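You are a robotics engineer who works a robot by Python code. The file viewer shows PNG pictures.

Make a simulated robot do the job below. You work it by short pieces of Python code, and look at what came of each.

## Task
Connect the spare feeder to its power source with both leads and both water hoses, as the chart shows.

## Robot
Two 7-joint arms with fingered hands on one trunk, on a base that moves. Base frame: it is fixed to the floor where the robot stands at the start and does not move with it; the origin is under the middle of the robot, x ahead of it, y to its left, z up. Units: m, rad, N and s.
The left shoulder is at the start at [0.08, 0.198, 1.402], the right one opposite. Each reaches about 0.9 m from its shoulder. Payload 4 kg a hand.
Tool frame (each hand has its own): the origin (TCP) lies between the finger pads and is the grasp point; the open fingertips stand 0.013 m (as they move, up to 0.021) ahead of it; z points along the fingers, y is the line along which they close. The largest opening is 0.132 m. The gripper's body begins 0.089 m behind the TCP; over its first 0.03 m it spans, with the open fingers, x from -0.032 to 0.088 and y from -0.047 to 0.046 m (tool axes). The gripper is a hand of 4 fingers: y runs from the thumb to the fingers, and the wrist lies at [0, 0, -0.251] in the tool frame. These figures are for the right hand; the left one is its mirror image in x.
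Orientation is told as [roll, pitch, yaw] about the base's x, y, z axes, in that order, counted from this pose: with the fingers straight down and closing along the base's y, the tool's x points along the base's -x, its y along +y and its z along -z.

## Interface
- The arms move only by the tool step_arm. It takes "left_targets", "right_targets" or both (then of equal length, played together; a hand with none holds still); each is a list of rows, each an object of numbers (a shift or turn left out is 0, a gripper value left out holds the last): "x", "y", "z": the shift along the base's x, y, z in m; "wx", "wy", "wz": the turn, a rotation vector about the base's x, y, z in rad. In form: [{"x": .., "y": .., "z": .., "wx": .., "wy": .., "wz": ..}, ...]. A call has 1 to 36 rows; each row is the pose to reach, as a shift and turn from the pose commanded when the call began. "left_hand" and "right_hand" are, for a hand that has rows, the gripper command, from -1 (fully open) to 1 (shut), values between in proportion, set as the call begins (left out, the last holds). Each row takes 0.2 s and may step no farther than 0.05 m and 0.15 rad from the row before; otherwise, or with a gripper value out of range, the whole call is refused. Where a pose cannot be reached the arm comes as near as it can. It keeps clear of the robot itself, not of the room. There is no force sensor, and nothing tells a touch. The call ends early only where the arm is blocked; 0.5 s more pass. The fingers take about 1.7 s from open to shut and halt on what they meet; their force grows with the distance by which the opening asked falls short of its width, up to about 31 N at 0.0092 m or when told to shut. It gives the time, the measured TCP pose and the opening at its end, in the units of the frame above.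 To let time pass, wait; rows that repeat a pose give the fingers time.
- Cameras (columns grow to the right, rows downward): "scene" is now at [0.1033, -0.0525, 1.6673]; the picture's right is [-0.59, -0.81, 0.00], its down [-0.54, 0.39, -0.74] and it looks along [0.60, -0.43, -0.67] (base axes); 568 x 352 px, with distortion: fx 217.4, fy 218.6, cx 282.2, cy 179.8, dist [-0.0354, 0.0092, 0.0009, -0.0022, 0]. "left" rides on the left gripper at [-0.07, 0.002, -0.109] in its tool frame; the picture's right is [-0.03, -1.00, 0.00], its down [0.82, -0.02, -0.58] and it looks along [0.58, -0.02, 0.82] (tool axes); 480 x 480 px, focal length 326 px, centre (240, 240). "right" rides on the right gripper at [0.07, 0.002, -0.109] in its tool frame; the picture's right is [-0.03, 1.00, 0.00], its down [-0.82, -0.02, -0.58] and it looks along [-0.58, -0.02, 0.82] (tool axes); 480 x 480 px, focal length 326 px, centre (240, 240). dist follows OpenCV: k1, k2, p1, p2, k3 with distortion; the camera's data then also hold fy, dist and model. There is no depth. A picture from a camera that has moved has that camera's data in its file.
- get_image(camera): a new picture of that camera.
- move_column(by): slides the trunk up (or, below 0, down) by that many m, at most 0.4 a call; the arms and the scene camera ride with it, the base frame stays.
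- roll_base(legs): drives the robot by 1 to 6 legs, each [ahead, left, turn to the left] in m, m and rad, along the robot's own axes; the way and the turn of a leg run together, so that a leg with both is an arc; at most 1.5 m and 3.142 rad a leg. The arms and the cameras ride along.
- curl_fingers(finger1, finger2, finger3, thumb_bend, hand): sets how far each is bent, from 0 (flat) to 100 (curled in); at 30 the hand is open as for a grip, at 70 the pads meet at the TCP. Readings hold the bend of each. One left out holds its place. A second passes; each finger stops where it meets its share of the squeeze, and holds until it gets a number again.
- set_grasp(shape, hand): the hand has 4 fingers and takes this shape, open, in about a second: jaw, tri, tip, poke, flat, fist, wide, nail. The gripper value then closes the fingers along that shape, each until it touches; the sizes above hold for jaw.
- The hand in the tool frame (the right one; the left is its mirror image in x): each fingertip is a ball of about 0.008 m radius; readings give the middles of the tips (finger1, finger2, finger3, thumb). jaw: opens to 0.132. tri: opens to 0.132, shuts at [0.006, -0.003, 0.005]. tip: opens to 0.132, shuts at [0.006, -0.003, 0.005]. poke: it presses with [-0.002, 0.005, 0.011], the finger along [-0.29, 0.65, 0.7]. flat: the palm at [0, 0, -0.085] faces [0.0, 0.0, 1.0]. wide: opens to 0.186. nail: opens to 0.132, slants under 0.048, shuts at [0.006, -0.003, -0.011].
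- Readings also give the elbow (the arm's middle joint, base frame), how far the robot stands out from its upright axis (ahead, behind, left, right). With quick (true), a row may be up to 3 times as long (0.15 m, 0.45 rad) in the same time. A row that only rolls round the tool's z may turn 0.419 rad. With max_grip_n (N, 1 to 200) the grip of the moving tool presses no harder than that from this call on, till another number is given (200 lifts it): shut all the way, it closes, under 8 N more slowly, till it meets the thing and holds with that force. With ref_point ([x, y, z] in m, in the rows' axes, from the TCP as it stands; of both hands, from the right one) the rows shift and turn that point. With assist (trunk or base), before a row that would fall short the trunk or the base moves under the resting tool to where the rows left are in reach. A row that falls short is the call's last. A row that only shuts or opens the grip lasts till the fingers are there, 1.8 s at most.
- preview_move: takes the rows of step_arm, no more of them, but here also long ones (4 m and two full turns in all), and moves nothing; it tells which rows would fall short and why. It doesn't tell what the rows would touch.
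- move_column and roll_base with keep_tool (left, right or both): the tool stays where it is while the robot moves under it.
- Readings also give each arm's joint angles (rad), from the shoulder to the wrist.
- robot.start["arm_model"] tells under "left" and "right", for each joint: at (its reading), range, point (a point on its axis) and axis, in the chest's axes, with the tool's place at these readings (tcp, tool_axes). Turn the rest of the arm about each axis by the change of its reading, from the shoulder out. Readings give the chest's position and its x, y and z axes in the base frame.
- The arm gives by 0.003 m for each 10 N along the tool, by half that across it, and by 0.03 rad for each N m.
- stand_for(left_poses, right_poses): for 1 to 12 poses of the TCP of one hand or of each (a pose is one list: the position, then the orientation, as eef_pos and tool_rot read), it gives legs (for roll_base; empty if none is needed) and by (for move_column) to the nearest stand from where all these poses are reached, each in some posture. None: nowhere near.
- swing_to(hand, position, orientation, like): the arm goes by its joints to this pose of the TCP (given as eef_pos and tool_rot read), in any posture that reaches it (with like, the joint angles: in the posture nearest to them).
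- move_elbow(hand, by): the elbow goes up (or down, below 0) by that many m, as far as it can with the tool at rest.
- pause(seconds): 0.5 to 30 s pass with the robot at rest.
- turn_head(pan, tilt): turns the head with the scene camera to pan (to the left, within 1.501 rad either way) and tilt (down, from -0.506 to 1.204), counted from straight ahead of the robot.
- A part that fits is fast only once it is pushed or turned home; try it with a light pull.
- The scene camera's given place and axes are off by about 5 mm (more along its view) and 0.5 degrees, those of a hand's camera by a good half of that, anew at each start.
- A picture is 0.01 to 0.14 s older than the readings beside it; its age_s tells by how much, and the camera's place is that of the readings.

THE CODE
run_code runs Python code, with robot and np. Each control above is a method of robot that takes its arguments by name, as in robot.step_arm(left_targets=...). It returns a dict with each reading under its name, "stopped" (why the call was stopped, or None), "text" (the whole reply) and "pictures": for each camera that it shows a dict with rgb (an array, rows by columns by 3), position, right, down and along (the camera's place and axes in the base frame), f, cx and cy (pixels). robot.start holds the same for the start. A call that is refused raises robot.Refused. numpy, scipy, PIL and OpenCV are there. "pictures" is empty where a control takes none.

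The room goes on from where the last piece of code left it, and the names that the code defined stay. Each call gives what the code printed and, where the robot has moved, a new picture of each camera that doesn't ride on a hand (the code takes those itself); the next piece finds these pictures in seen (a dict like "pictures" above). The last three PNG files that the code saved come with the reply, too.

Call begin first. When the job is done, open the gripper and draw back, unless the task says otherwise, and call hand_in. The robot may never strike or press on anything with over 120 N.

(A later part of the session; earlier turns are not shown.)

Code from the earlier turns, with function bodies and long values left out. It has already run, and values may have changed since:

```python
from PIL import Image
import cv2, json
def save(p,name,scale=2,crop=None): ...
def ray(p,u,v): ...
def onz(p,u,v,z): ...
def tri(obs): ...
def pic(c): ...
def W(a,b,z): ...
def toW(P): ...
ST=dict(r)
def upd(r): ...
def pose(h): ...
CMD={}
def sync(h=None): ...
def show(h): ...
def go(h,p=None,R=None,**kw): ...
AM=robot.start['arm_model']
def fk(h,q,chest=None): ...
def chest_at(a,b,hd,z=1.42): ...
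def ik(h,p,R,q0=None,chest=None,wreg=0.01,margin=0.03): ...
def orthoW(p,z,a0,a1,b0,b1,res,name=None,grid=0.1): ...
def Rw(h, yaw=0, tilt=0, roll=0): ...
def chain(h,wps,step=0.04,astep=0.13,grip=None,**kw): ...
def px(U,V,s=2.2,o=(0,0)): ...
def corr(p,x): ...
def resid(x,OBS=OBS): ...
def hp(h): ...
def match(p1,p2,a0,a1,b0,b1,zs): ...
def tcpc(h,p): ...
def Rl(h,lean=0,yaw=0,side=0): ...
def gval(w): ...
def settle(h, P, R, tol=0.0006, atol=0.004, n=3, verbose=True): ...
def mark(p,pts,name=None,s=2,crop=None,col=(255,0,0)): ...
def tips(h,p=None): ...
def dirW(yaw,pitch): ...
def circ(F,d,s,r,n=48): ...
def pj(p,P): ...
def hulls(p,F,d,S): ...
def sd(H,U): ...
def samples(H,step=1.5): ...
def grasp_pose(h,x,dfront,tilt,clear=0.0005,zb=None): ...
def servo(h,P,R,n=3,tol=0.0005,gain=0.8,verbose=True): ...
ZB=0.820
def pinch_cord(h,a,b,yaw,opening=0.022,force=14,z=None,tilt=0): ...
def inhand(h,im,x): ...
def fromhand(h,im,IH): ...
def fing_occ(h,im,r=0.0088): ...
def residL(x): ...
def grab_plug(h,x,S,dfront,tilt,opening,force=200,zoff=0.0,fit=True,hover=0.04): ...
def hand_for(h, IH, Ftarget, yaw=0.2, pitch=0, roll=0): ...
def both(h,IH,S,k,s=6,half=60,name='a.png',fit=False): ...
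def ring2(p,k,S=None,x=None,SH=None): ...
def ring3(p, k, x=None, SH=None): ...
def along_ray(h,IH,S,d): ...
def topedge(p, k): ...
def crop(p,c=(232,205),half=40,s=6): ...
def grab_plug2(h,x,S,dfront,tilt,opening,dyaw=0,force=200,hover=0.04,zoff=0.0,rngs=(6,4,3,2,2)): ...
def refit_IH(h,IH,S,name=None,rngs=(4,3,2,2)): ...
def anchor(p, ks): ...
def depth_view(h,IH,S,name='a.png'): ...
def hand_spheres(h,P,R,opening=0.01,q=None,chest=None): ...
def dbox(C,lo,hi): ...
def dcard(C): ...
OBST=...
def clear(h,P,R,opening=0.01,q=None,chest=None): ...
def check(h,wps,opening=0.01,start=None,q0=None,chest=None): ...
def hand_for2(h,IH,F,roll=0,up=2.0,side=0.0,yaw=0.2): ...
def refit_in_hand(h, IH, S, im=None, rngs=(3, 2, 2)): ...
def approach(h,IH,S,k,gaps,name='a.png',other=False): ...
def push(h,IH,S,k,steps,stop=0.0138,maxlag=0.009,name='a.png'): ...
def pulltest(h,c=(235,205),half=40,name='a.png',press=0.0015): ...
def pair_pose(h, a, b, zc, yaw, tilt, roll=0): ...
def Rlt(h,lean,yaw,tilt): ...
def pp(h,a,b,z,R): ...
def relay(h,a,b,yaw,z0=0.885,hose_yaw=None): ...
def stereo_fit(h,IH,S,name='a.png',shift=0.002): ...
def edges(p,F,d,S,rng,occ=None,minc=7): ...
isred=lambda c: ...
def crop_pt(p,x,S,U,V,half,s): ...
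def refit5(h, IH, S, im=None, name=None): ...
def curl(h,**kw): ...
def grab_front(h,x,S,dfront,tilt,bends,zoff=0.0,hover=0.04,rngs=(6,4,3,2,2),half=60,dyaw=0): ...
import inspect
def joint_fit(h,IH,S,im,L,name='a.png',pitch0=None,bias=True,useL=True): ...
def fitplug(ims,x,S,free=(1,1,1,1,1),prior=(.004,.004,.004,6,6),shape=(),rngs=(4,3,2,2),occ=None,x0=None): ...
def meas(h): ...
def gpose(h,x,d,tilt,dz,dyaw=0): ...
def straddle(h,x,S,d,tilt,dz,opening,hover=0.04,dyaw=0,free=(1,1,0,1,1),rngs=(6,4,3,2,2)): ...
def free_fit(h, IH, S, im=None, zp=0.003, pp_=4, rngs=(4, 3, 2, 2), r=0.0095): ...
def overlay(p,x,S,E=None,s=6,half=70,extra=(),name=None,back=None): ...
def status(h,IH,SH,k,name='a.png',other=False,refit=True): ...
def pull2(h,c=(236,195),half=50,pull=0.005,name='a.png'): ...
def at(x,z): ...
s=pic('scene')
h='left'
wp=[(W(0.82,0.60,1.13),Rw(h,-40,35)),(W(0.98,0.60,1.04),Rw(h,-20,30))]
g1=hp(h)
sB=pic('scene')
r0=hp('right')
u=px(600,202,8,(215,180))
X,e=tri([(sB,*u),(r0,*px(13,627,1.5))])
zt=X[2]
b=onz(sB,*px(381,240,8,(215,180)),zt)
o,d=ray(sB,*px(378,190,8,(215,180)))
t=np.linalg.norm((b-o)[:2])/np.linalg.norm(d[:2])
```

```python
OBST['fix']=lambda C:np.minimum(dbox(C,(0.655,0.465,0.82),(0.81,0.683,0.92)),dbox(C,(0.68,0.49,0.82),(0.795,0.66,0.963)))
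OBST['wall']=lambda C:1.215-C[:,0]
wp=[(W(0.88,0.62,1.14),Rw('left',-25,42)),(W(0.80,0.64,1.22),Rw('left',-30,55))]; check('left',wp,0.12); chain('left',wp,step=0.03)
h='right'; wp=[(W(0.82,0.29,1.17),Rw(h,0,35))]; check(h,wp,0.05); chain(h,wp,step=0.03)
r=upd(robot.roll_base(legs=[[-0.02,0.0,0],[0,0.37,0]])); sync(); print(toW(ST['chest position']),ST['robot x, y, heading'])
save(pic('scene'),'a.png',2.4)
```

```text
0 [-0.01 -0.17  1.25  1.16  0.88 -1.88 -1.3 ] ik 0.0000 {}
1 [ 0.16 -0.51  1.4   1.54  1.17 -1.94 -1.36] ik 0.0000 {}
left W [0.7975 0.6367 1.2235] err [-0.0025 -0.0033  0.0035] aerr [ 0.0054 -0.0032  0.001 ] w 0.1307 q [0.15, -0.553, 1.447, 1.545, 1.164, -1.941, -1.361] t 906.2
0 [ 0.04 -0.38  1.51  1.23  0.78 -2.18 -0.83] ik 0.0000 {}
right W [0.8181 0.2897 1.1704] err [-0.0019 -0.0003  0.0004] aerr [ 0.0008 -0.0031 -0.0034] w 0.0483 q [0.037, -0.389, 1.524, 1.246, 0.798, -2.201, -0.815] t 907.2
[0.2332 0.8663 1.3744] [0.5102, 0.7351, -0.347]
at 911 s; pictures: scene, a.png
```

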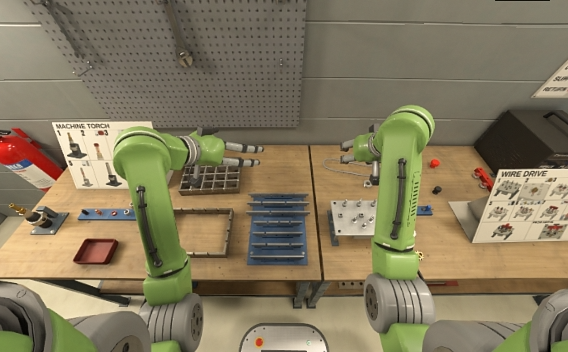

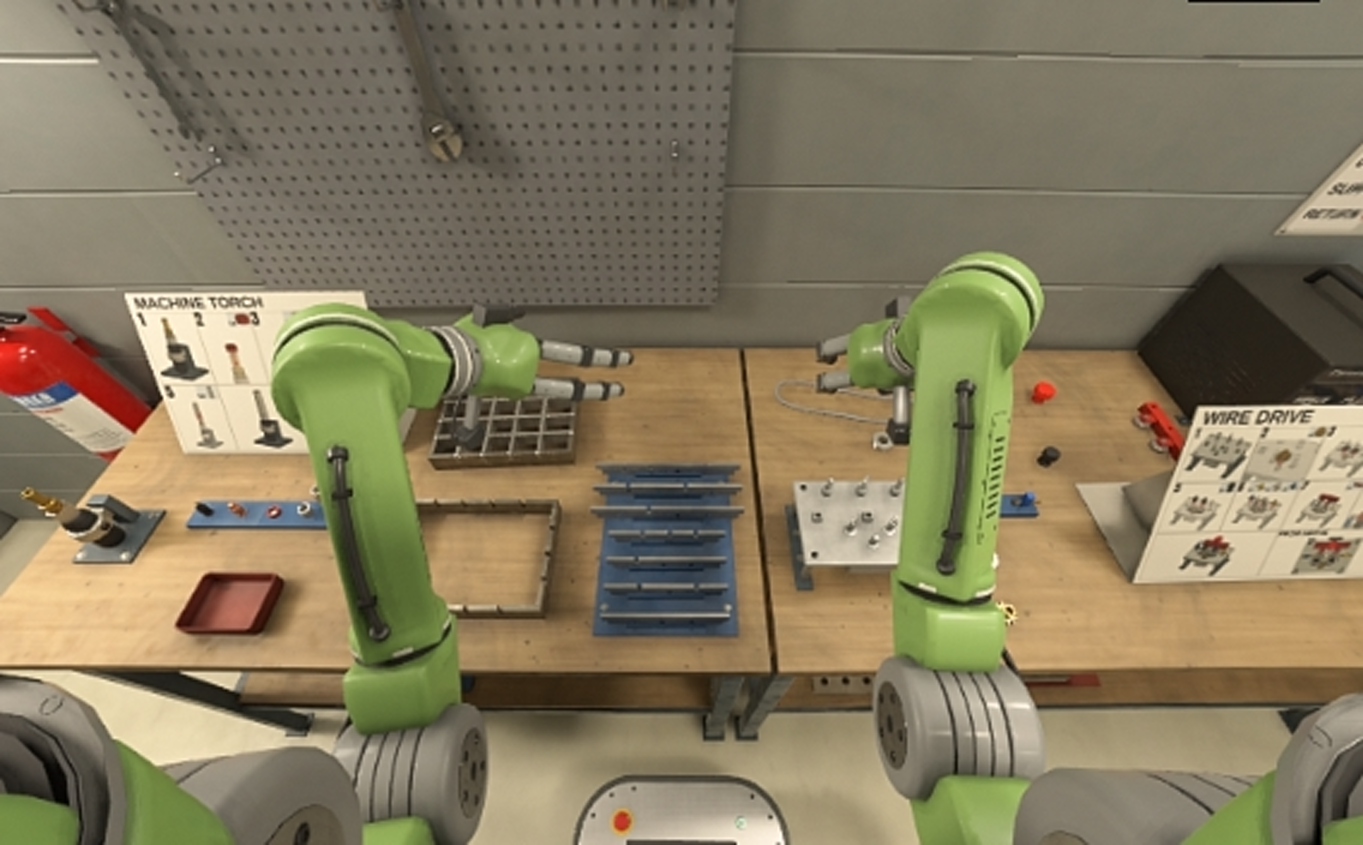

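```python
r=upd(robot.roll_base(legs=[[0.024,-0.06,0]])); sync(); print(toW(ST['chest position']),ST['robot x, y, heading'])
wp=[(W(1.0,0.665,1.06),Rw(h,-8,32))]; check(h,wp,0.05); chain(h,wp,step=0.03)
cA,cB,cz=toW(ST['chest position']); ch=chest_at(cA,cB,0,1.215)
for hh in('left','right'):
    q,ep,ea=ik(hh,*CMD[hh],None,ch); print(hh,np.round(q,2),ep,toW(fk(hh,q,ch)[2][3]),clear(hh,*CMD[hh],0.1,q,ch))
q=ik(h,*CMD[h],None,ch)[0]
wps=[pair_pose(h,1.07,0.672,0.90,-9,39),pair_pose(h,1.088,0.672,0.826,-9,39)]
check(h,wps,0.03,q0=q,chest=ch)
```

```text
[0.2585 0.7978 1.373 ] [0.509, 0.6706, -0.359]
0 [-0.16  0.43  0.84  0.65  0.34 -1.65 -0.8 ] ik 0.0000 {}
right W [0.996  0.6685 1.0621] err [-0.004   0.0035  0.0021] aerr [-0.0069 -0.0006  0.0014] w 0.0483 q [-0.159, 0.401, 0.874, 0.661, 0.346, -1.676, -0.789] t 915.0
left [ 0.12 -0.02  1.63  1.21  1.51 -2.48 -0.81] 8.944113553285155e-06 [0.4963 1.023  1.0897] {'card': (0.749, 'finger'), 'src': (1.067, 'finger'), 'fdr': (1.372, 'finger'), 'bench': (0.202, 'arm'), 'strut': (0.884, 'finger'), 'fix': (0.324, 'finger'), 'wall': (0.361, 'finger')}
right [-0.14  0.65  1.    0.51  0.51 -1.99 -0.69] 1.640929308922705e-06 [0.5978 0.6457 1.1321] {'card': (0.469, 'finger'), 'src': (0.758, 'finger'), 'fdr': (1.066, 'finger'), 'bench': (0.21, 'arm'), 'strut': (0.573, 'finger'), 'fix': (0.118, 'arm'), 'wall': (0.181, 'finger')}
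0 [-0.14  0.78  0.51  0.47  0.16 -1.32 -0.87] ik 0.0000 {'fix': (0.052, 'arm')}
1 [-0.14  1.03  0.13  0.34  0.02 -1.   -0.91] ik 0.0000 {'bench': (-0.002, 'finger'), 'fix': (0.036, 'arm')}
at 915 s; pictures: scene
```

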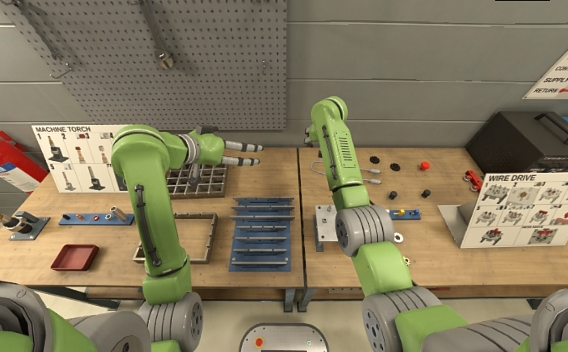

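```python
r=upd(robot.move_column(by=-0.16,keep_tool='both')); sync(); print(toW(ST['chest position'])); show('left'); show(h)
wps=[pair_pose(h,1.05,0.672,0.93,-5,38),pair_pose(h,1.075,0.673,0.865,-5,40)]
check(h,wps,0.03); chain(h,wps,step=0.02,grip=gval(0.032),hold=3)
g2=hp(h); save(g2,'a.png',2); print([np.round(toW(t),4) for t in tips(h,g2)], toW(ST['right_elbow']))
orthoW(g2,ZB+0.004,1.02,1.16,0.58,0.74,0.0002,'b.png',grid=0.02); save(hp('left'),'c.png',1.6)
```

```text
[0.2569 0.8044 1.3414]
left W [0.8028 0.9403 1.2229] err [0. 0. 0.] aerr [0. 0. 0.] w 0.1307 q [0.15, -0.475, 1.517, 1.496, 1.234, -2.065, -1.244] t 918.0
right W [0.9944 0.6685 1.063 ] err [0. 0. 0.] aerr [0. 0. 0.] w 0.0483 q [-0.159, 0.436, 0.869, 0.707, 0.391, -1.773, -0.757] t 918.0
0 [-0.14  0.69  0.4   0.53  0.15 -1.14 -0.99] ik 0.0000 {}
1 [-0.13  1.14 -0.21  0.33 -0.08 -0.67 -1.02] ik 0.0068 {'bench': (0.037, 'finger')}
right W [1.0831 0.6739 0.8888] err [-0.0021  0.0018  0.008 ] aerr [0.0011 0.004  0.0009] w 0.031 q [-0.141, 1.038, 0.012, 0.251, -0.049, -0.737, -1.012] t 920.8
[array([1.0735, 0.6985, 0.8743]), array([1.1011, 0.6959, 0.897 ]), array([1.0965, 0.6473, 0.8977]), array([1.069 , 0.6506, 0.8744])] [0.6386 0.6483 1.2003]
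at 921 s; pictures: scene, a.png, b.png, c.png
```

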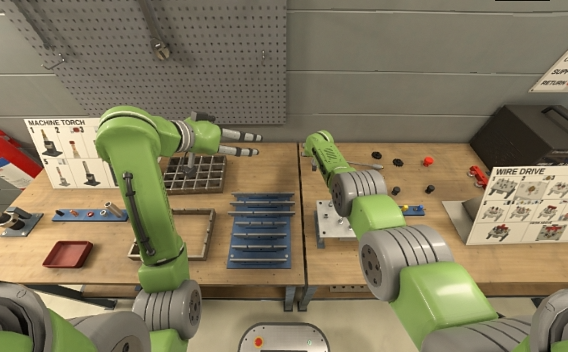

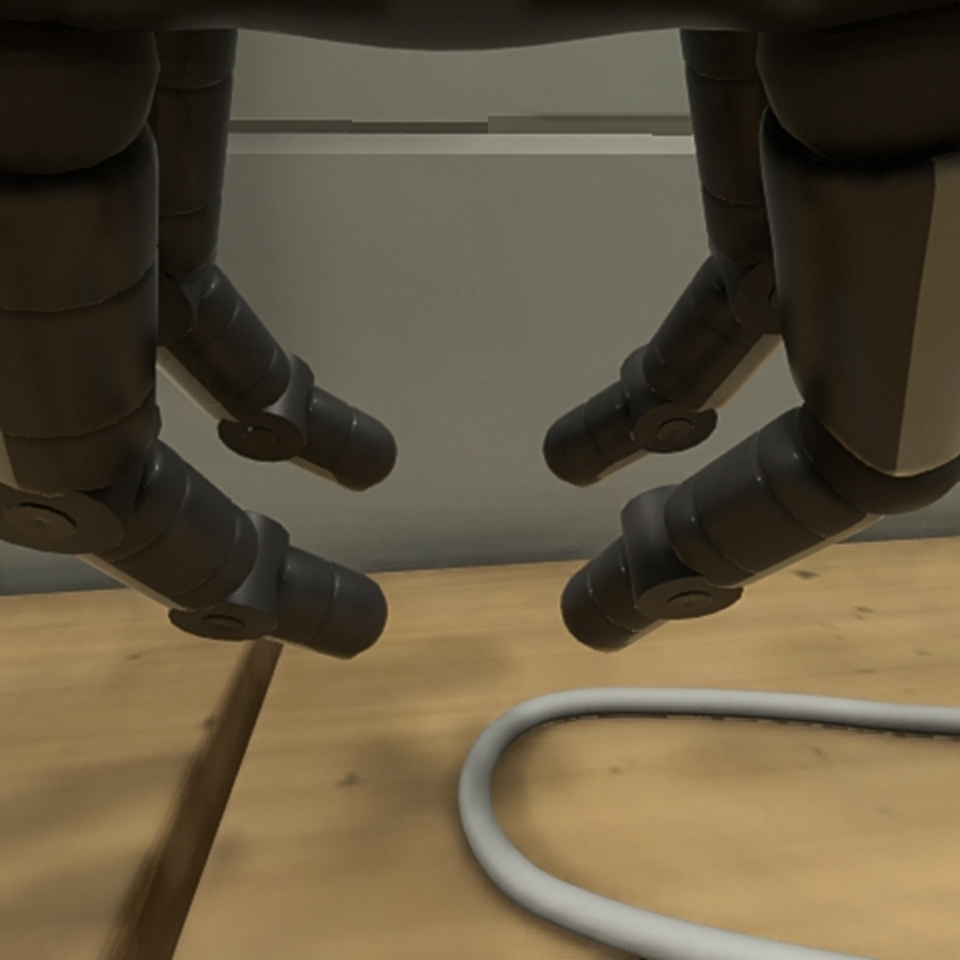

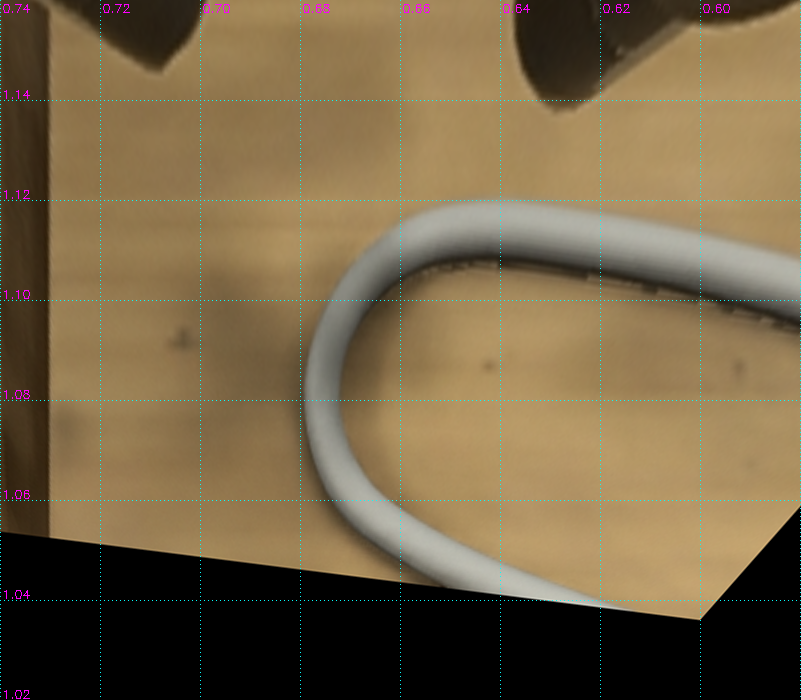

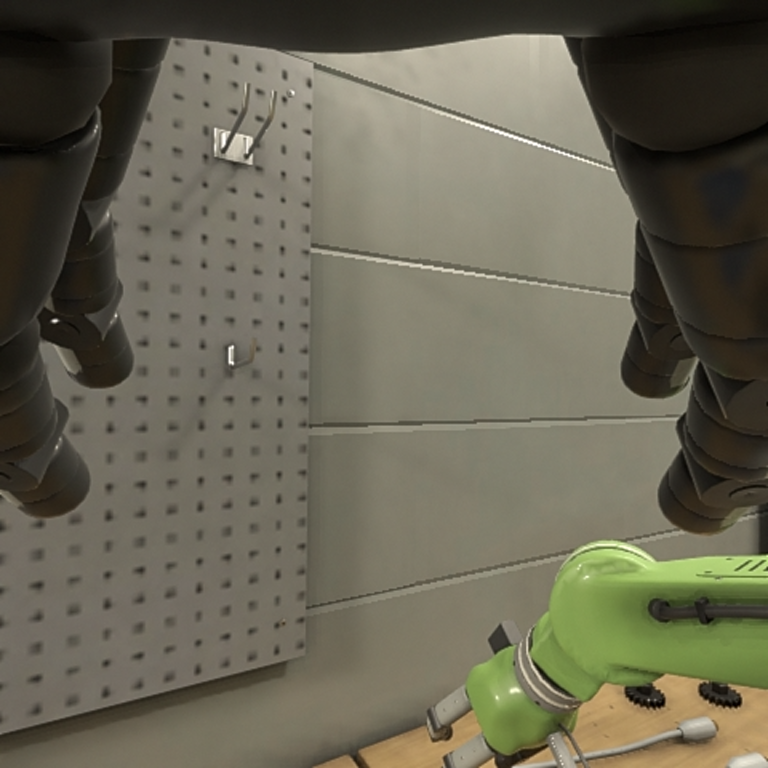

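```python
print(r['text'][:300]); print(toW(ST['left_elbow']))
r=upd(robot.move_column(by=-0.125,keep_tool='right')); sync(); print(toW(ST['chest position']),r['text'][:200]); show('left'); show(h); print(toW(ST['left_elbow']),toW(ST['right_elbow']))
wps=[pair_pose(h,1.078,0.675,0.85,-3,40),pair_pose(h,1.083,0.6755,0.826,-3,40)]
check(h,wps,0.03)
```

```text
time: 918.0
left_eef_pos: [1.0747, 0.6112, 1.2229]
left_tool_rot: [-0.009, 0.958, 2.259]
left_gripper_width: 0.1307
left_shape: jaw
left_bend: [30.0, 30.0, 30.0, 31.0]
left_fingertips: [[-0.0181, 0.0737, 0.005], [0.0185, 0.0739, 0.0052], [0.0173, -0.0746, 0.0047], [-0.0175, -0.074, 0.0048]]
left_joi
[0.4231 1.0159 1.1383]
[0.2569 0.8043 1.3277] time: 923.1
left_eef_pos: [1.075, 0.6117, 1.1994]
left_tool_rot: [-0.008, 0.961, 2.258]
left_gripper_width: 0.1307
left_shape: jaw
left_bend: [30.0, 30.0, 30.0, 31.0]
left_fingertips: [[-0.0181, 0.073
left W [0.8029 0.9408 1.1994] err [0. 0. 0.] aerr [0. 0. 0.] w 0.1307 q [0.148, -0.459, 1.443, 1.552, 1.232, -2.063, -1.246] t 923.1
right W [1.0824 0.6731 0.8911] err [0. 0. 0.] aerr [0. 0. 0.] w 0.031 q [-0.14, 0.944, 0.084, 0.368, 0.007, -0.843, -1.016] t 923.1
[0.4181 1.0143 1.1155] [0.6287 0.6465 1.1746]
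0 [-0.13  1.14 -0.21  0.33 -0.04 -0.65 -1.1 ] ik 0.0094 {'bench': (0.022, 'finger')}
1 [-0.13  1.1  -0.21  0.33 -0.06 -0.57 -1.11] ik 0.0244 {'bench': (-0.002, 'finger'), 'fix': (0.058, 'arm')}
at 923 s; pictures: scene
```

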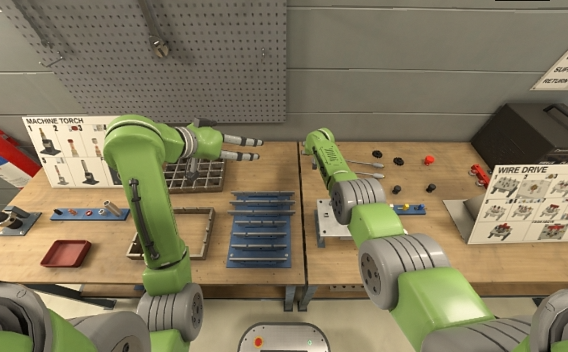

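```python
print(r['text'][600:]); print({k_:v for k_,v in r.items() if k_ not in('text','pictures') and not k_.startswith(('left_','right_'))})
```

```text
055], [-0.0179, 0.0241, 0.0057], [-0.0181, -0.0248, 0.0049], [0.0181, -0.0239, 0.0052]]
right_joint angles: [-0.14, 0.944, 0.084, 0.368, 0.007, -0.843, -1.016]
right_elbow: [0.8111, 0.3942, 1.1746]
right hand out of reach, approached as far as the arm can: row 1
trunk travel left (down, up): [-0.738, 0.102]
robot x, y, heading: [0.5089, 0.6711, -0.357]
stands out: [0.863, 0.275, 0.304, 0.275]
chest position: [0.5151, 0.669, 1.3277]
chest axes: [[0.9388, -0.3444, -0.0028], [0.3444, 0.9388, -0.0003], [0.0028, -0.0007, 1.0]]
head pan, tilt: [0.002, 0.901]
{'stopped': None, 'time': 923.1, 'right hand out of reach, approached as far as the arm can': 'row 1', 'trunk travel left (down, up)': [-0.738, 0.102], 'robot x, y, heading': [0.5089, 0.6711, -0.357], 'stands out': [0.863, 0.275, 0.304, 0.275], 'chest position': [0.5151, 0.669, 1.3277], 'chest axes': [[0.9388, -0.3444, -0.0028], [0.3444, 0.9388, -0.0003], [0.0028, -0.0007, 1.0]], 'head pan, tilt': [0.002, 0.901]}
at 923 s; pictures: none, as the robot has not moved
```

```python
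P,R=pair_pose(h,1.04,0.674,1.045,-3,38); cA,cB,cz=toW(ST['chest position'])
check(h,[(P,R)],0.03); chain(h,[(P,R)],step=0.02,hold=1)
dz=1.21-toW(ST['chest position'])[2]; ch=chest_at(cA,cB,-0.004,1.21); print(dz)
for hh in('left','right'): print(hh,{n:v for n,v in clear(hh,pose(hh)[0]+[0,0,dz],pose(hh)[1],0.1,np.array(ST[hh+'_joint angles']),ch).items() if v[0]<0.2})
```

```text
0 [-0.13  0.63  0.67  0.64  0.33 -1.53 -0.95] ik 0.0000 {}
right W [1.0495 0.6745 1.0609] err [-0.0013  0.0011  0.0005] aerr [-0.003   0.0024 -0.0011] w 0.031 q [-0.14, 0.602, 0.723, 0.616, 0.326, -1.531, -0.942] t 926.1
-0.11769999999999992
left {'bench': (0.141, 'arm')}
right {'bench': (0.1, 'finger'), 'fix': (0.046, 'arm'), 'wall': (0.137, 'finger')}
at 926 s; pictures: scene
```

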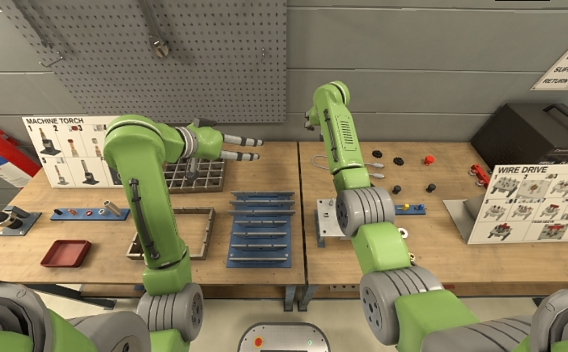

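```python
r=upd(robot.move_column(by=-0.115)); sync(); print(toW(ST['chest position']))
wps=[pair_pose(h,1.07,0.675,0.875,-3,39),pair_pose(h,1.081,0.6755,0.846,-3,39)]
check(h,wps+[pair_pose(h,1.083,0.6755,0.826,-3,39)],0.03); chain(h,wps,step=0.015,hold=3)
g2=hp(h); print([np.round(toW(t),4) for t in tips(h,g2)], toW(ST['right_elbow']),toW(ST['chest position']))
save(g2,'a.png',1.6); orthoW(g2,ZB+0.004,1.02,1.16,0.58,0.74,0.0002,'b.png',grid=0.02); save(hp('left'),'c.png',1.6)
```

```text
[0.2556 0.8046 1.2134]
0 [-0.13  0.78  0.44  0.51  0.22 -1.25 -1.02] ik 0.0000 {'bench': (0.047, 'finger'), 'fix': (0.035, 'arm')}
1 [-0.13  0.89  0.29  0.43  0.17 -1.11 -1.05] ik 0.0000 {'bench': (0.018, 'finger'), 'fix': (0.034, 'arm')}
2 [-0.13  0.95  0.2   0.4   0.13 -1.03 -1.07] ik 0.0000 {'bench': (-0.002, 'finger'), 'fix': (0.027, 'arm')}
right W [1.091  0.6745 0.8604] err [-0.0005 -0.0004 -0.0012] aerr [0.0004 0.0077 0.0024] w 0.031 q [-0.129, 0.86, 0.33, 0.443, 0.175, -1.133, -1.049] t 930.4
[array([1.081 , 0.6988, 0.8464]), array([1.1091, 0.6973, 0.8686]), array([1.1062, 0.6484, 0.8694]), array([1.0782, 0.6508, 0.8465])] [0.6254 0.6444 1.0778] [0.2559 0.8046 1.2133]
at 930 s; pictures: scene, a.png, b.png, c.png
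```

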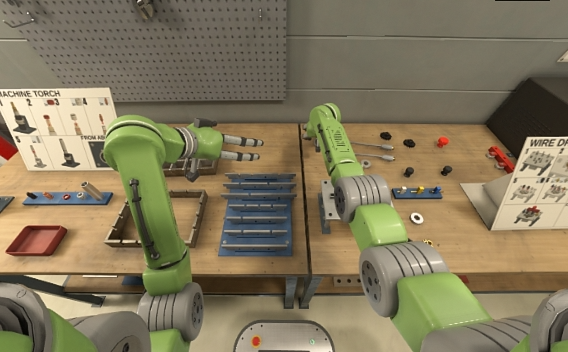

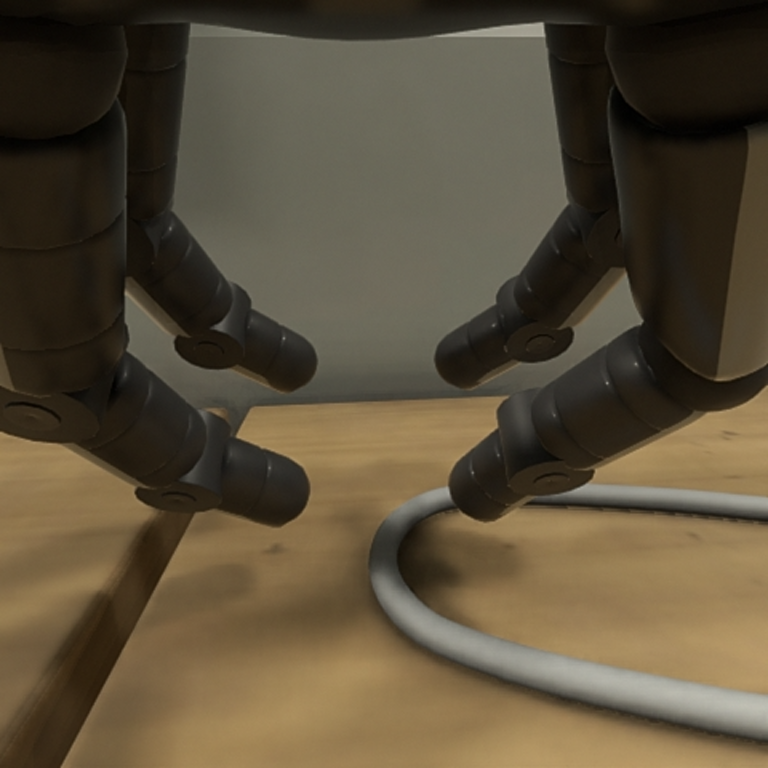

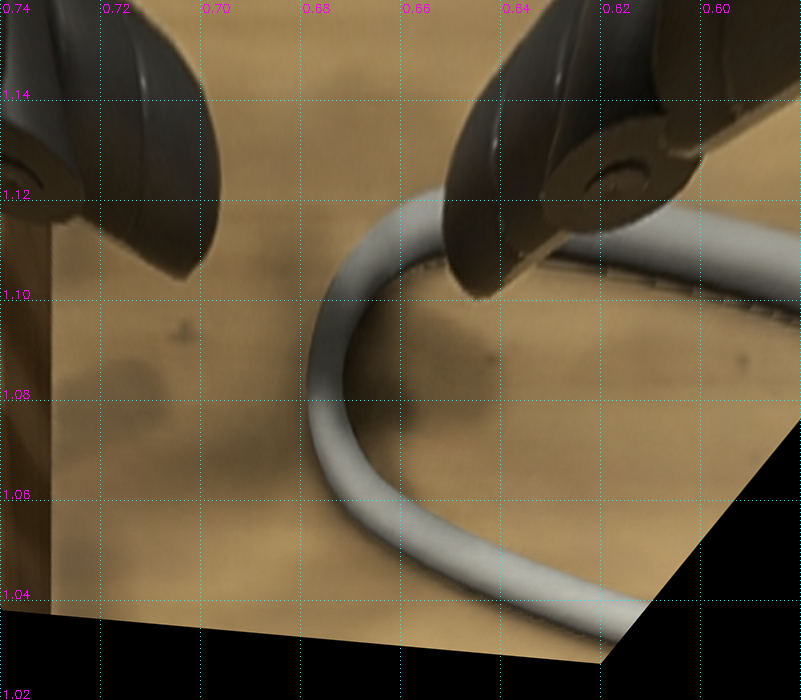

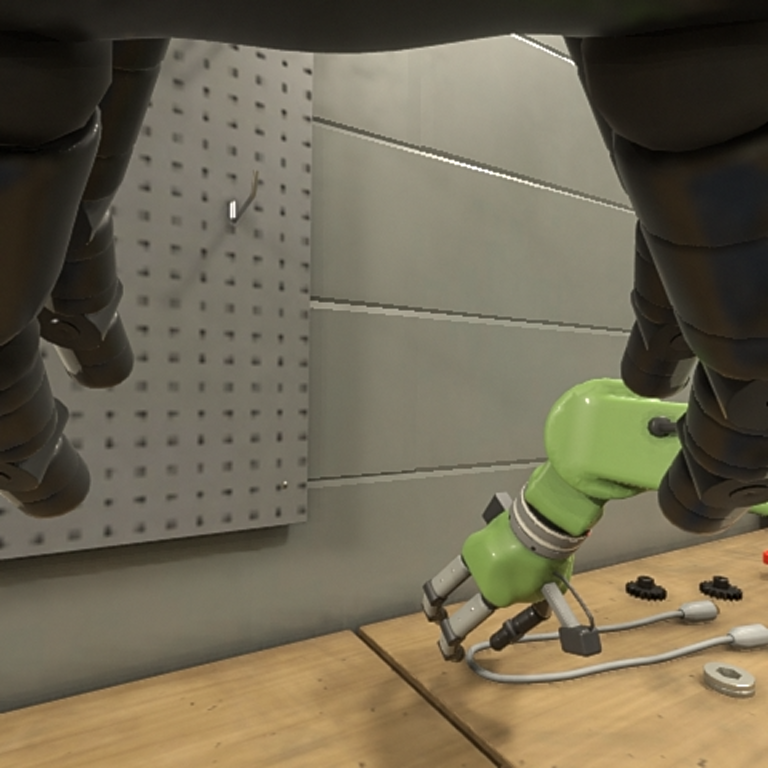

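```python
chain(h,[pair_pose(h,1.084,0.6755,0.833,-3,39)],step=0.005,grip=gval(0.02),hold=2,quiet=True)
chain(h,[pair_pose(h,1.085,0.6755,0.8258,-3,39)],step=0.003,hold=3); o=[hp(h)]; print([np.round(toW(t),4) for t in tips(h,o[0])])
go(h,grip=1,hold=4,max_grip_n=16); print(ST[h+'_fingertips']); o.append(hp(h))
chain(h,[pair_pose(h,1.084,0.673,0.856,-3,39)],step=0.005,hold=3); print(ST[h+'_fingertips']); o.append(hp(h))
Image.fromarray(np.hstack([p['rgb'] for p in o])).save('a.png'); save(hp('left'),'b.png',4,crop=(240,300,480,480))
```

```text
right W [1.0964 0.6744 0.8457] err [ 0.0009 -0.0006  0.0043] aerr [0.0024 0.0016 0.0022] w 0.0203 q [-0.129, 0.946, 0.218, 0.389, 0.136, -1.035, -1.066] t 932.9
[array([1.087 , 0.6925, 0.8305]), array([1.1144, 0.6912, 0.8532]), array([1.113 , 0.6558, 0.8527]), array([1.085 , 0.6557, 0.8309])]
right W [1.0957 0.6757 0.846 ] err [0.0002 0.0008 0.0046] aerr [ 0.007  -0.0007  0.003 ] w 0.0 q [-0.129, 0.946, 0.22, 0.389, 0.143, -1.035, -1.066] t 934.4
[[0.0181, 0.012, 0.0057], [-0.0171, 0.0061, 0.0071], [-0.0182, -0.0051, 0.0065], [0.0174, -0.0051, 0.0073]]
right W [1.094  0.6724 0.8717] err [-0.0005 -0.      0.0001] aerr [0.0002 0.0047 0.0004] w 0.0 q [-0.126, 0.878, 0.335, 0.431, 0.183, -1.145, -1.052] t 936.6
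[[0.0184, 0.0114, 0.0057], [-0.0184, 0.0052, 0.0068], [-0.0182, -0.0051, 0.0065], [0.0191, -0.0051, 0.0057]]
at 937 s; pictures: scene, a.png, b.png
```

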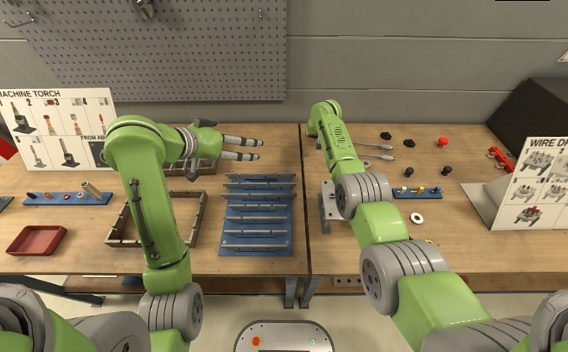

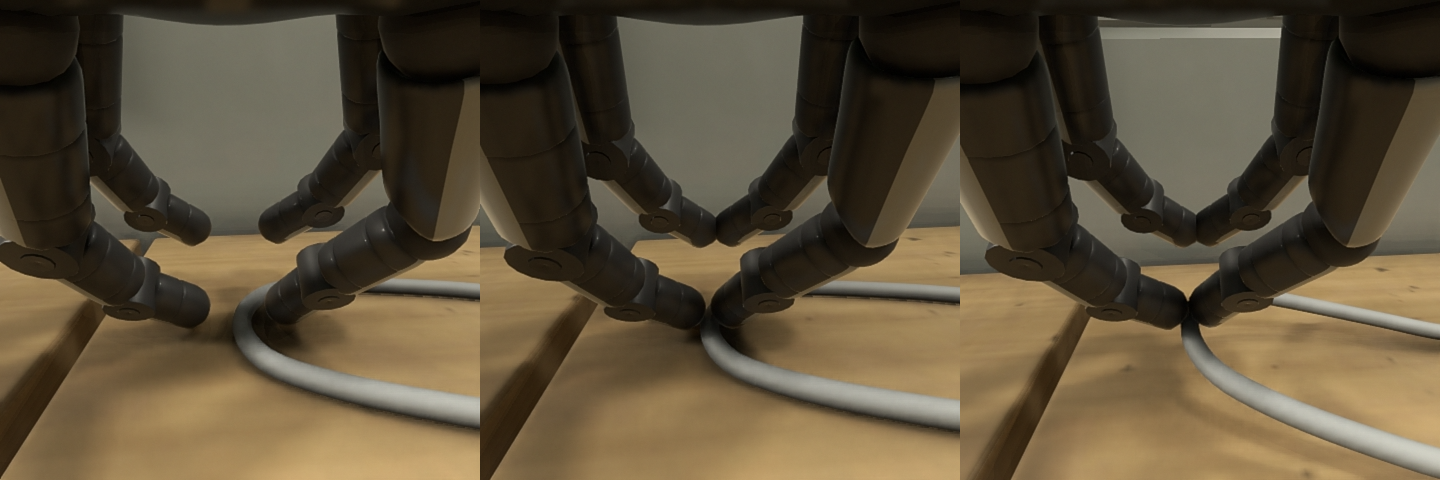

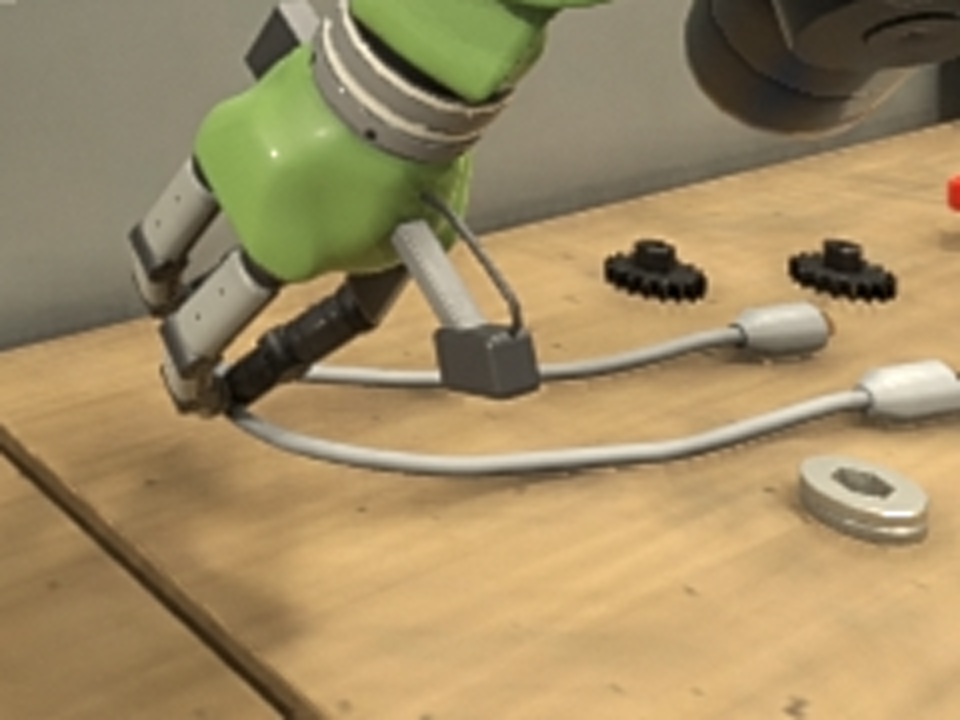

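```python
o1=crop(hp(h),(232,320),40,8)
chain(h,[pair_pose(h,1.078,0.662,0.90,-3,39),pair_pose(h,1.07,0.64,0.945,-3,39)],step=0.01,hold=3); print(ST[h+'_fingertips']); o2=crop(hp(h),(232,320),40,8)
Image.fromarray(np.hstack([o1,o2])).save('a.png'); save(hp('left'),'b.png',3,crop=(200,240,480,480)); save(hp(h),'c.png',1.5)
```

```text
right W [1.0824 0.6382 0.9579] err [ 0.0019 -0.0012 -0.0027] aerr [0.0018 0.0046 0.0016] w 0.0 q [-0.072, 0.771, 0.6, 0.511, 0.333, -1.433, -1.04] t 939.5
[[0.0184, 0.0114, 0.0057], [-0.0184, 0.0052, 0.0068], [-0.0182, -0.0051, 0.0065], [0.0185, -0.0042, 0.0062]]
at 941 s; pictures: scene, a.png, b.png, c.png
```

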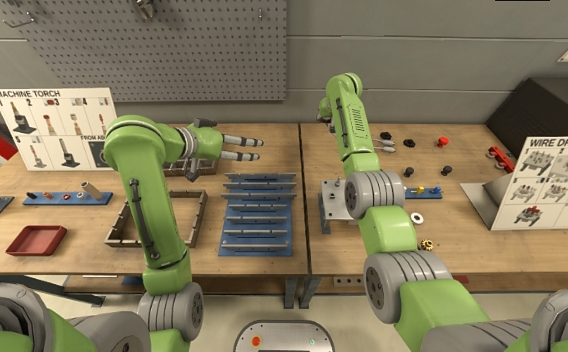

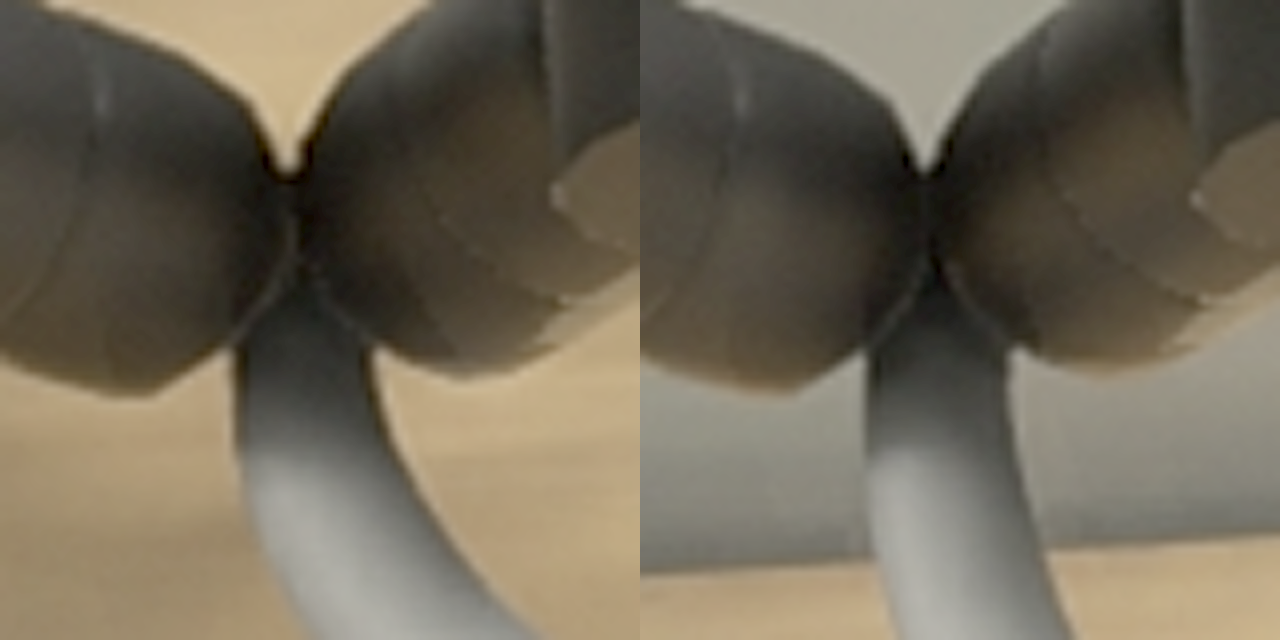

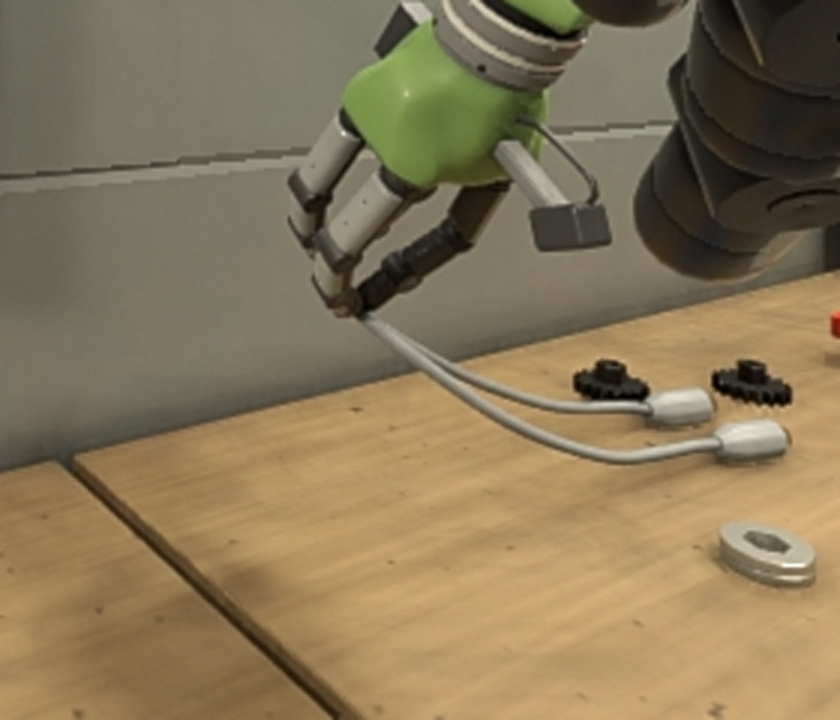

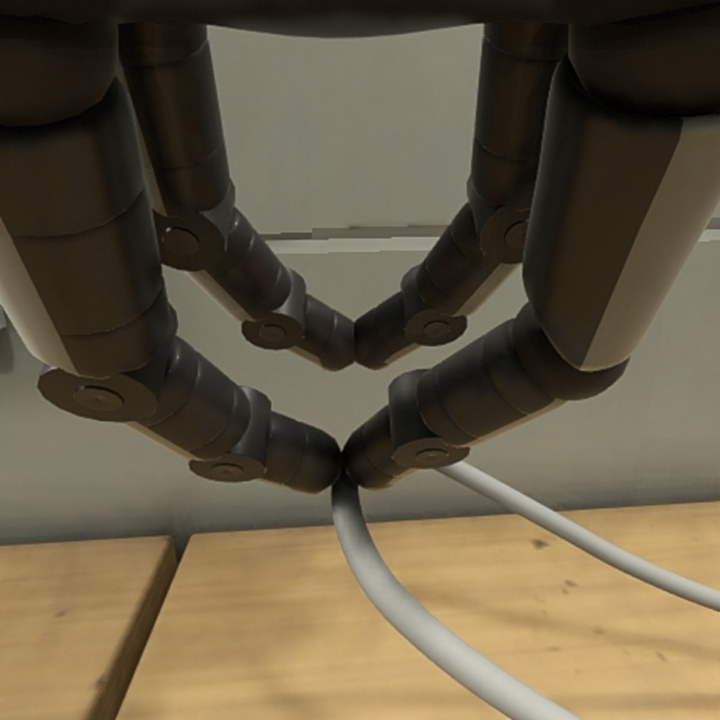

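```python
chain(h,[pair_pose(h,1.078,0.662,0.90,-3,39),pair_pose(h,1.083,0.673,0.856,-3,39),pair_pose(h,1.084,0.675,0.834,-3,39)],step=0.008,hold=2); print(ST[h+'_fingertips'])
go(h,grip=gval(0.025),hold=3,quiet=True,max_grip_n=200)
wp=[pair_pose(h,1.07,0.675,0.88,-3,39),pair_pose(h,1.03,0.64,0.98,-10,35)]; check(h,wp,0.03); chain(h,wp,step=0.015)
r=upd(robot.move_column(by=0.06)); r=upd(robot.roll_base(legs=[[0,-0.22,0.008]])); sync(); print(toW(ST['chest position']),ST['robot x, y, heading']); show(h)
save(pic('scene'),'a.png',2.4); save(hp(h),'b.png',1.6)
```

```text
right W [1.0934 0.6747 0.8485] err [-0.0011  0.0002 -0.0011] aerr [0.0002 0.0047 0.0004] w 0.0 q [-0.131, 0.909, 0.269, 0.396, 0.147, -1.063, -1.059] t 944.3
[[0.0184, 0.0114, 0.0057], [-0.0184, 0.0052, 0.0068], [-0.0182, -0.0051, 0.0065], [0.0185, -0.0042, 0.0062]]
0 [-0.13  0.78  0.47  0.49  0.22 -1.26 -1.02] ik 0.0000 {'bench': (0.029, 'finger'), 'fix': (0.035, 'arm')}
1 [-0.1   0.69  0.78  0.53  0.36 -1.69 -0.81] ik 0.0000 {'fix': (0.046, 'arm')}
right W [1.0403 0.637  0.9952] err [-0.0012 -0.0009  0.0004] aerr [ 0.0007  0.0038 -0.0005] w 0.0263 q [-0.103, 0.67, 0.815, 0.529, 0.365, -1.709, -0.799] t 949.0
[0.2569 0.5887 1.2716] [0.4406, 0.463, -0.346]
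right W [1.0413 0.4268 1.0557] err [0. 0. 0.] aerr [0. 0. 0.] w 0.0263 q [-0.103, 0.675, 0.803, 0.548, 0.374, -1.726, -0.794] t 952.2
at 952 s; pictures: scene, a.png, b.png
```

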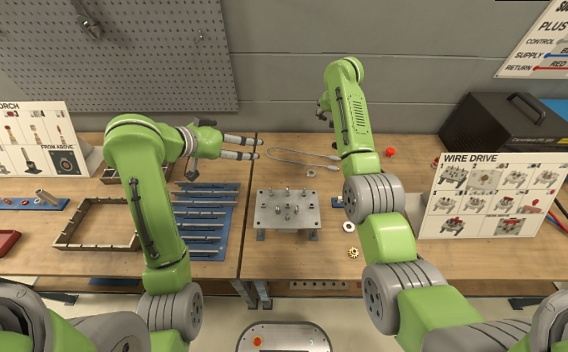

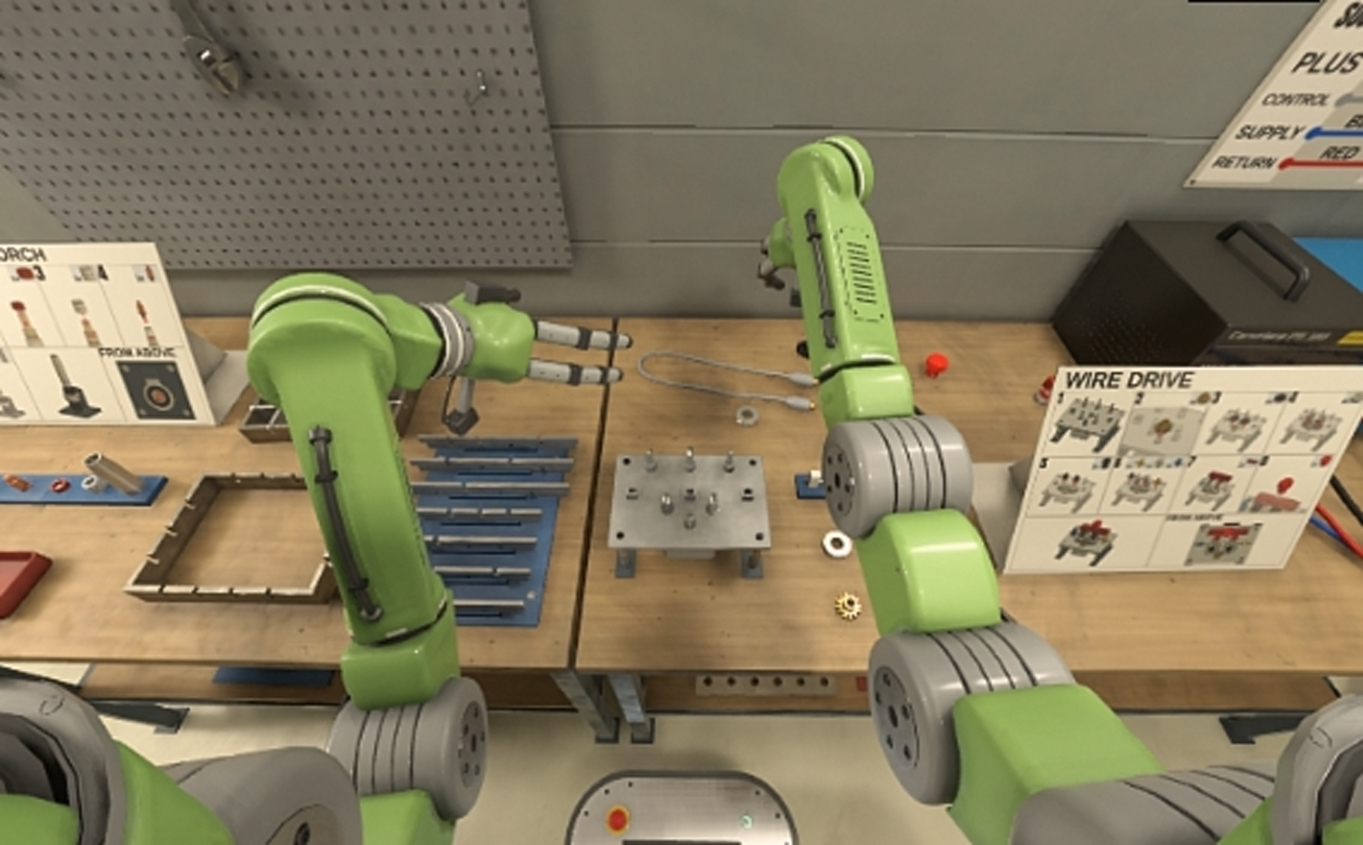

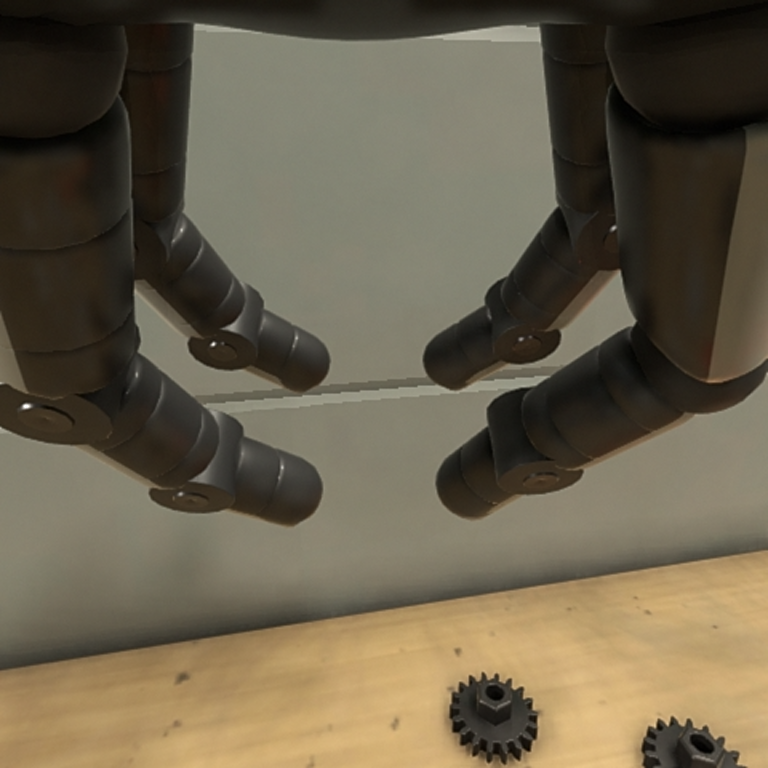

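```python
cA,cB,cz=toW(ST['chest position'])
for zc in (1.27,1.22,1.17):
  for roll in (6,9,12,15):
    R=Rw(h,-100,1.5,roll); P=W(0.985,0.385,0.838); ch=chest_at(cA,cB,0,zc)
    q,ep,ea=ik(h,P,R,np.array([0,0.7,0.6,0.4,0.3,-1.7,0.9]),ch); J=fk(h,q,ch)[2]
    print(zc,roll,np.round(q,2),'err %.4f %.3f'%(ep,ea),'elbow',np.round(toW(J[3]),3),'wrist',np.round(toW(J[5]),3))
wp=[(W(1.0,0.43,1.02),Rw(h,-55,15,20)),(W(0.995,0.42,0.96),Rw(h,-100,1.5,16))]; check(h,wp,0.08)
```

```text
1.27 6 [-0.01  1.28 -0.21  0.33  0.41 -1.54  0.64] err 0.0023 0.014 elbow [0.66  0.394 1.175] wrist [0.955 0.396 1.088]
1.27 9 [-0.01  1.04  0.14  0.28  0.41 -1.56  0.66] err 0.0000 0.000 elbow [0.648 0.396 1.155] wrist [0.947 0.398 1.086]
1.27 12 [-0.01  0.87  0.33  0.32  0.4  -1.57  0.67] err 0.0000 0.000 elbow [0.632 0.397 1.135] wrist [0.935 0.401 1.084]
1.27 15 [-0.02  0.74  0.45  0.37  0.38 -1.56  0.67] err 0.0000 0.000 elbow [0.617 0.398 1.119] wrist [0.922 0.403 1.081]
1.22 6 [-0.01  1.12  0.16  0.25  0.49 -1.73  0.72] err 0.0000 0.000 elbow [0.657 0.394 1.134] wrist [0.96  0.396 1.088]
1.22 9 [-0.01  0.94  0.38  0.27  0.48 -1.74  0.72] err 0.0000 0.000 elbow [0.642 0.396 1.115] wrist [0.947 0.398 1.086]
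1.22 12 [-0.01  0.81  0.5   0.32  0.47 -1.73  0.72] err 0.0000 0.000 elbow [0.628 0.397 1.098] wrist [0.935 0.401 1.084]
1.22 15 [-0.02  0.71  0.59  0.38  0.45 -1.72  0.72] err 0.0000 0.000 elbow [0.615 0.397 1.083] wrist [0.922 0.403 1.081]
1.17 6 [-0.01  1.08  0.35  0.22  0.55 -1.87  0.78] err 0.0000 0.000 elbow [0.653 0.394 1.102] wrist [0.96  0.396 1.088]
1.17 9 [-0.01  0.93  0.51  0.25  0.54 -1.87  0.78] err 0.0000 0.000 elbow [0.64  0.395 1.085] wrist [0.947 0.398 1.086]
1.17 12 [-0.01  0.82  0.62  0.3   0.53 -1.86  0.78] err 0.0000 0.000 elbow [0.628 0.397 1.069] wrist [0.935 0.401 1.084]
1.17 15 [-0.02  0.72  0.69  0.37  0.51 -1.85  0.77] err 0.0000 0.000 elbow [0.616 0.397 1.053] wrist [0.922 0.403 1.081]
0 [-0.07  0.61  0.94  0.4   0.53 -1.85  0.09] ik 0.0000 {}
1 [-0.07  0.79  0.75  0.2   0.46 -1.78  0.81] ik 0.0000 {}
at 952 s; pictures: none, as the robot has not moved
```

```python
r=upd(robot.move_column(by=-0.05)); sync(); print(toW(ST['chest position']))
wp=[(W(1.0,0.43,0.99),Rw(h,-55,15,20)),(W(0.99,0.44,0.93),Rw(h,-100,1.5,16))]; check(h,wp,0.08); chain(h,wp,step=0.02,astep=0.12,grip=gval(0.09),hold=3)
a1=hp(h)
wp=[(W(0.98,0.38,0.92),Rw(h,-100,1.5,14))]; check(h,wp,0.09); chain(h,wp,step=0.02,hold=3); a2=hp(h)
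Image.fromarray(np.hstack([cv2.resize(p['rgb'],None,fx=1.5,fy=1.5,interpolation=cv2.INTER_CUBIC) for p in (a1,a2)])).save('a.png')
orthoW(a1,ZB+0.011,0.86,1.10,0.26,0.52,0.00025,'b.png',grid=0.02);
```

```text
[0.2571 0.5844 1.2217]
0 [-0.08  0.64  0.95  0.39  0.55 -1.89  0.11] ik 0.0000 {}
1 [-0.11  0.79  0.8   0.19  0.48 -1.84  0.87] ik 0.0000 {}
right W [0.9905 0.4429 0.9284] err [ 0.0005  0.0029 -0.0016] aerr [ 0.0002  0.0003 -0.0005] w 0.0872 q [-0.119, 0.775, 0.806, 0.223, 0.492, -1.871, 0.887] t 957.1
0 [-0.01  0.75  0.83  0.23  0.54 -1.9   0.8 ] ik 0.0000 {}
right W [0.9813 0.3825 0.9165] err [ 0.0013  0.0025 -0.0035] aerr [-0.0026 -0.0052  0.0018] w 0.0872 q [-0.017, 0.726, 0.836, 0.267, 0.55, -1.934, 0.815] t 958.6
at 959 s; pictures: scene, a.png, b.png
```

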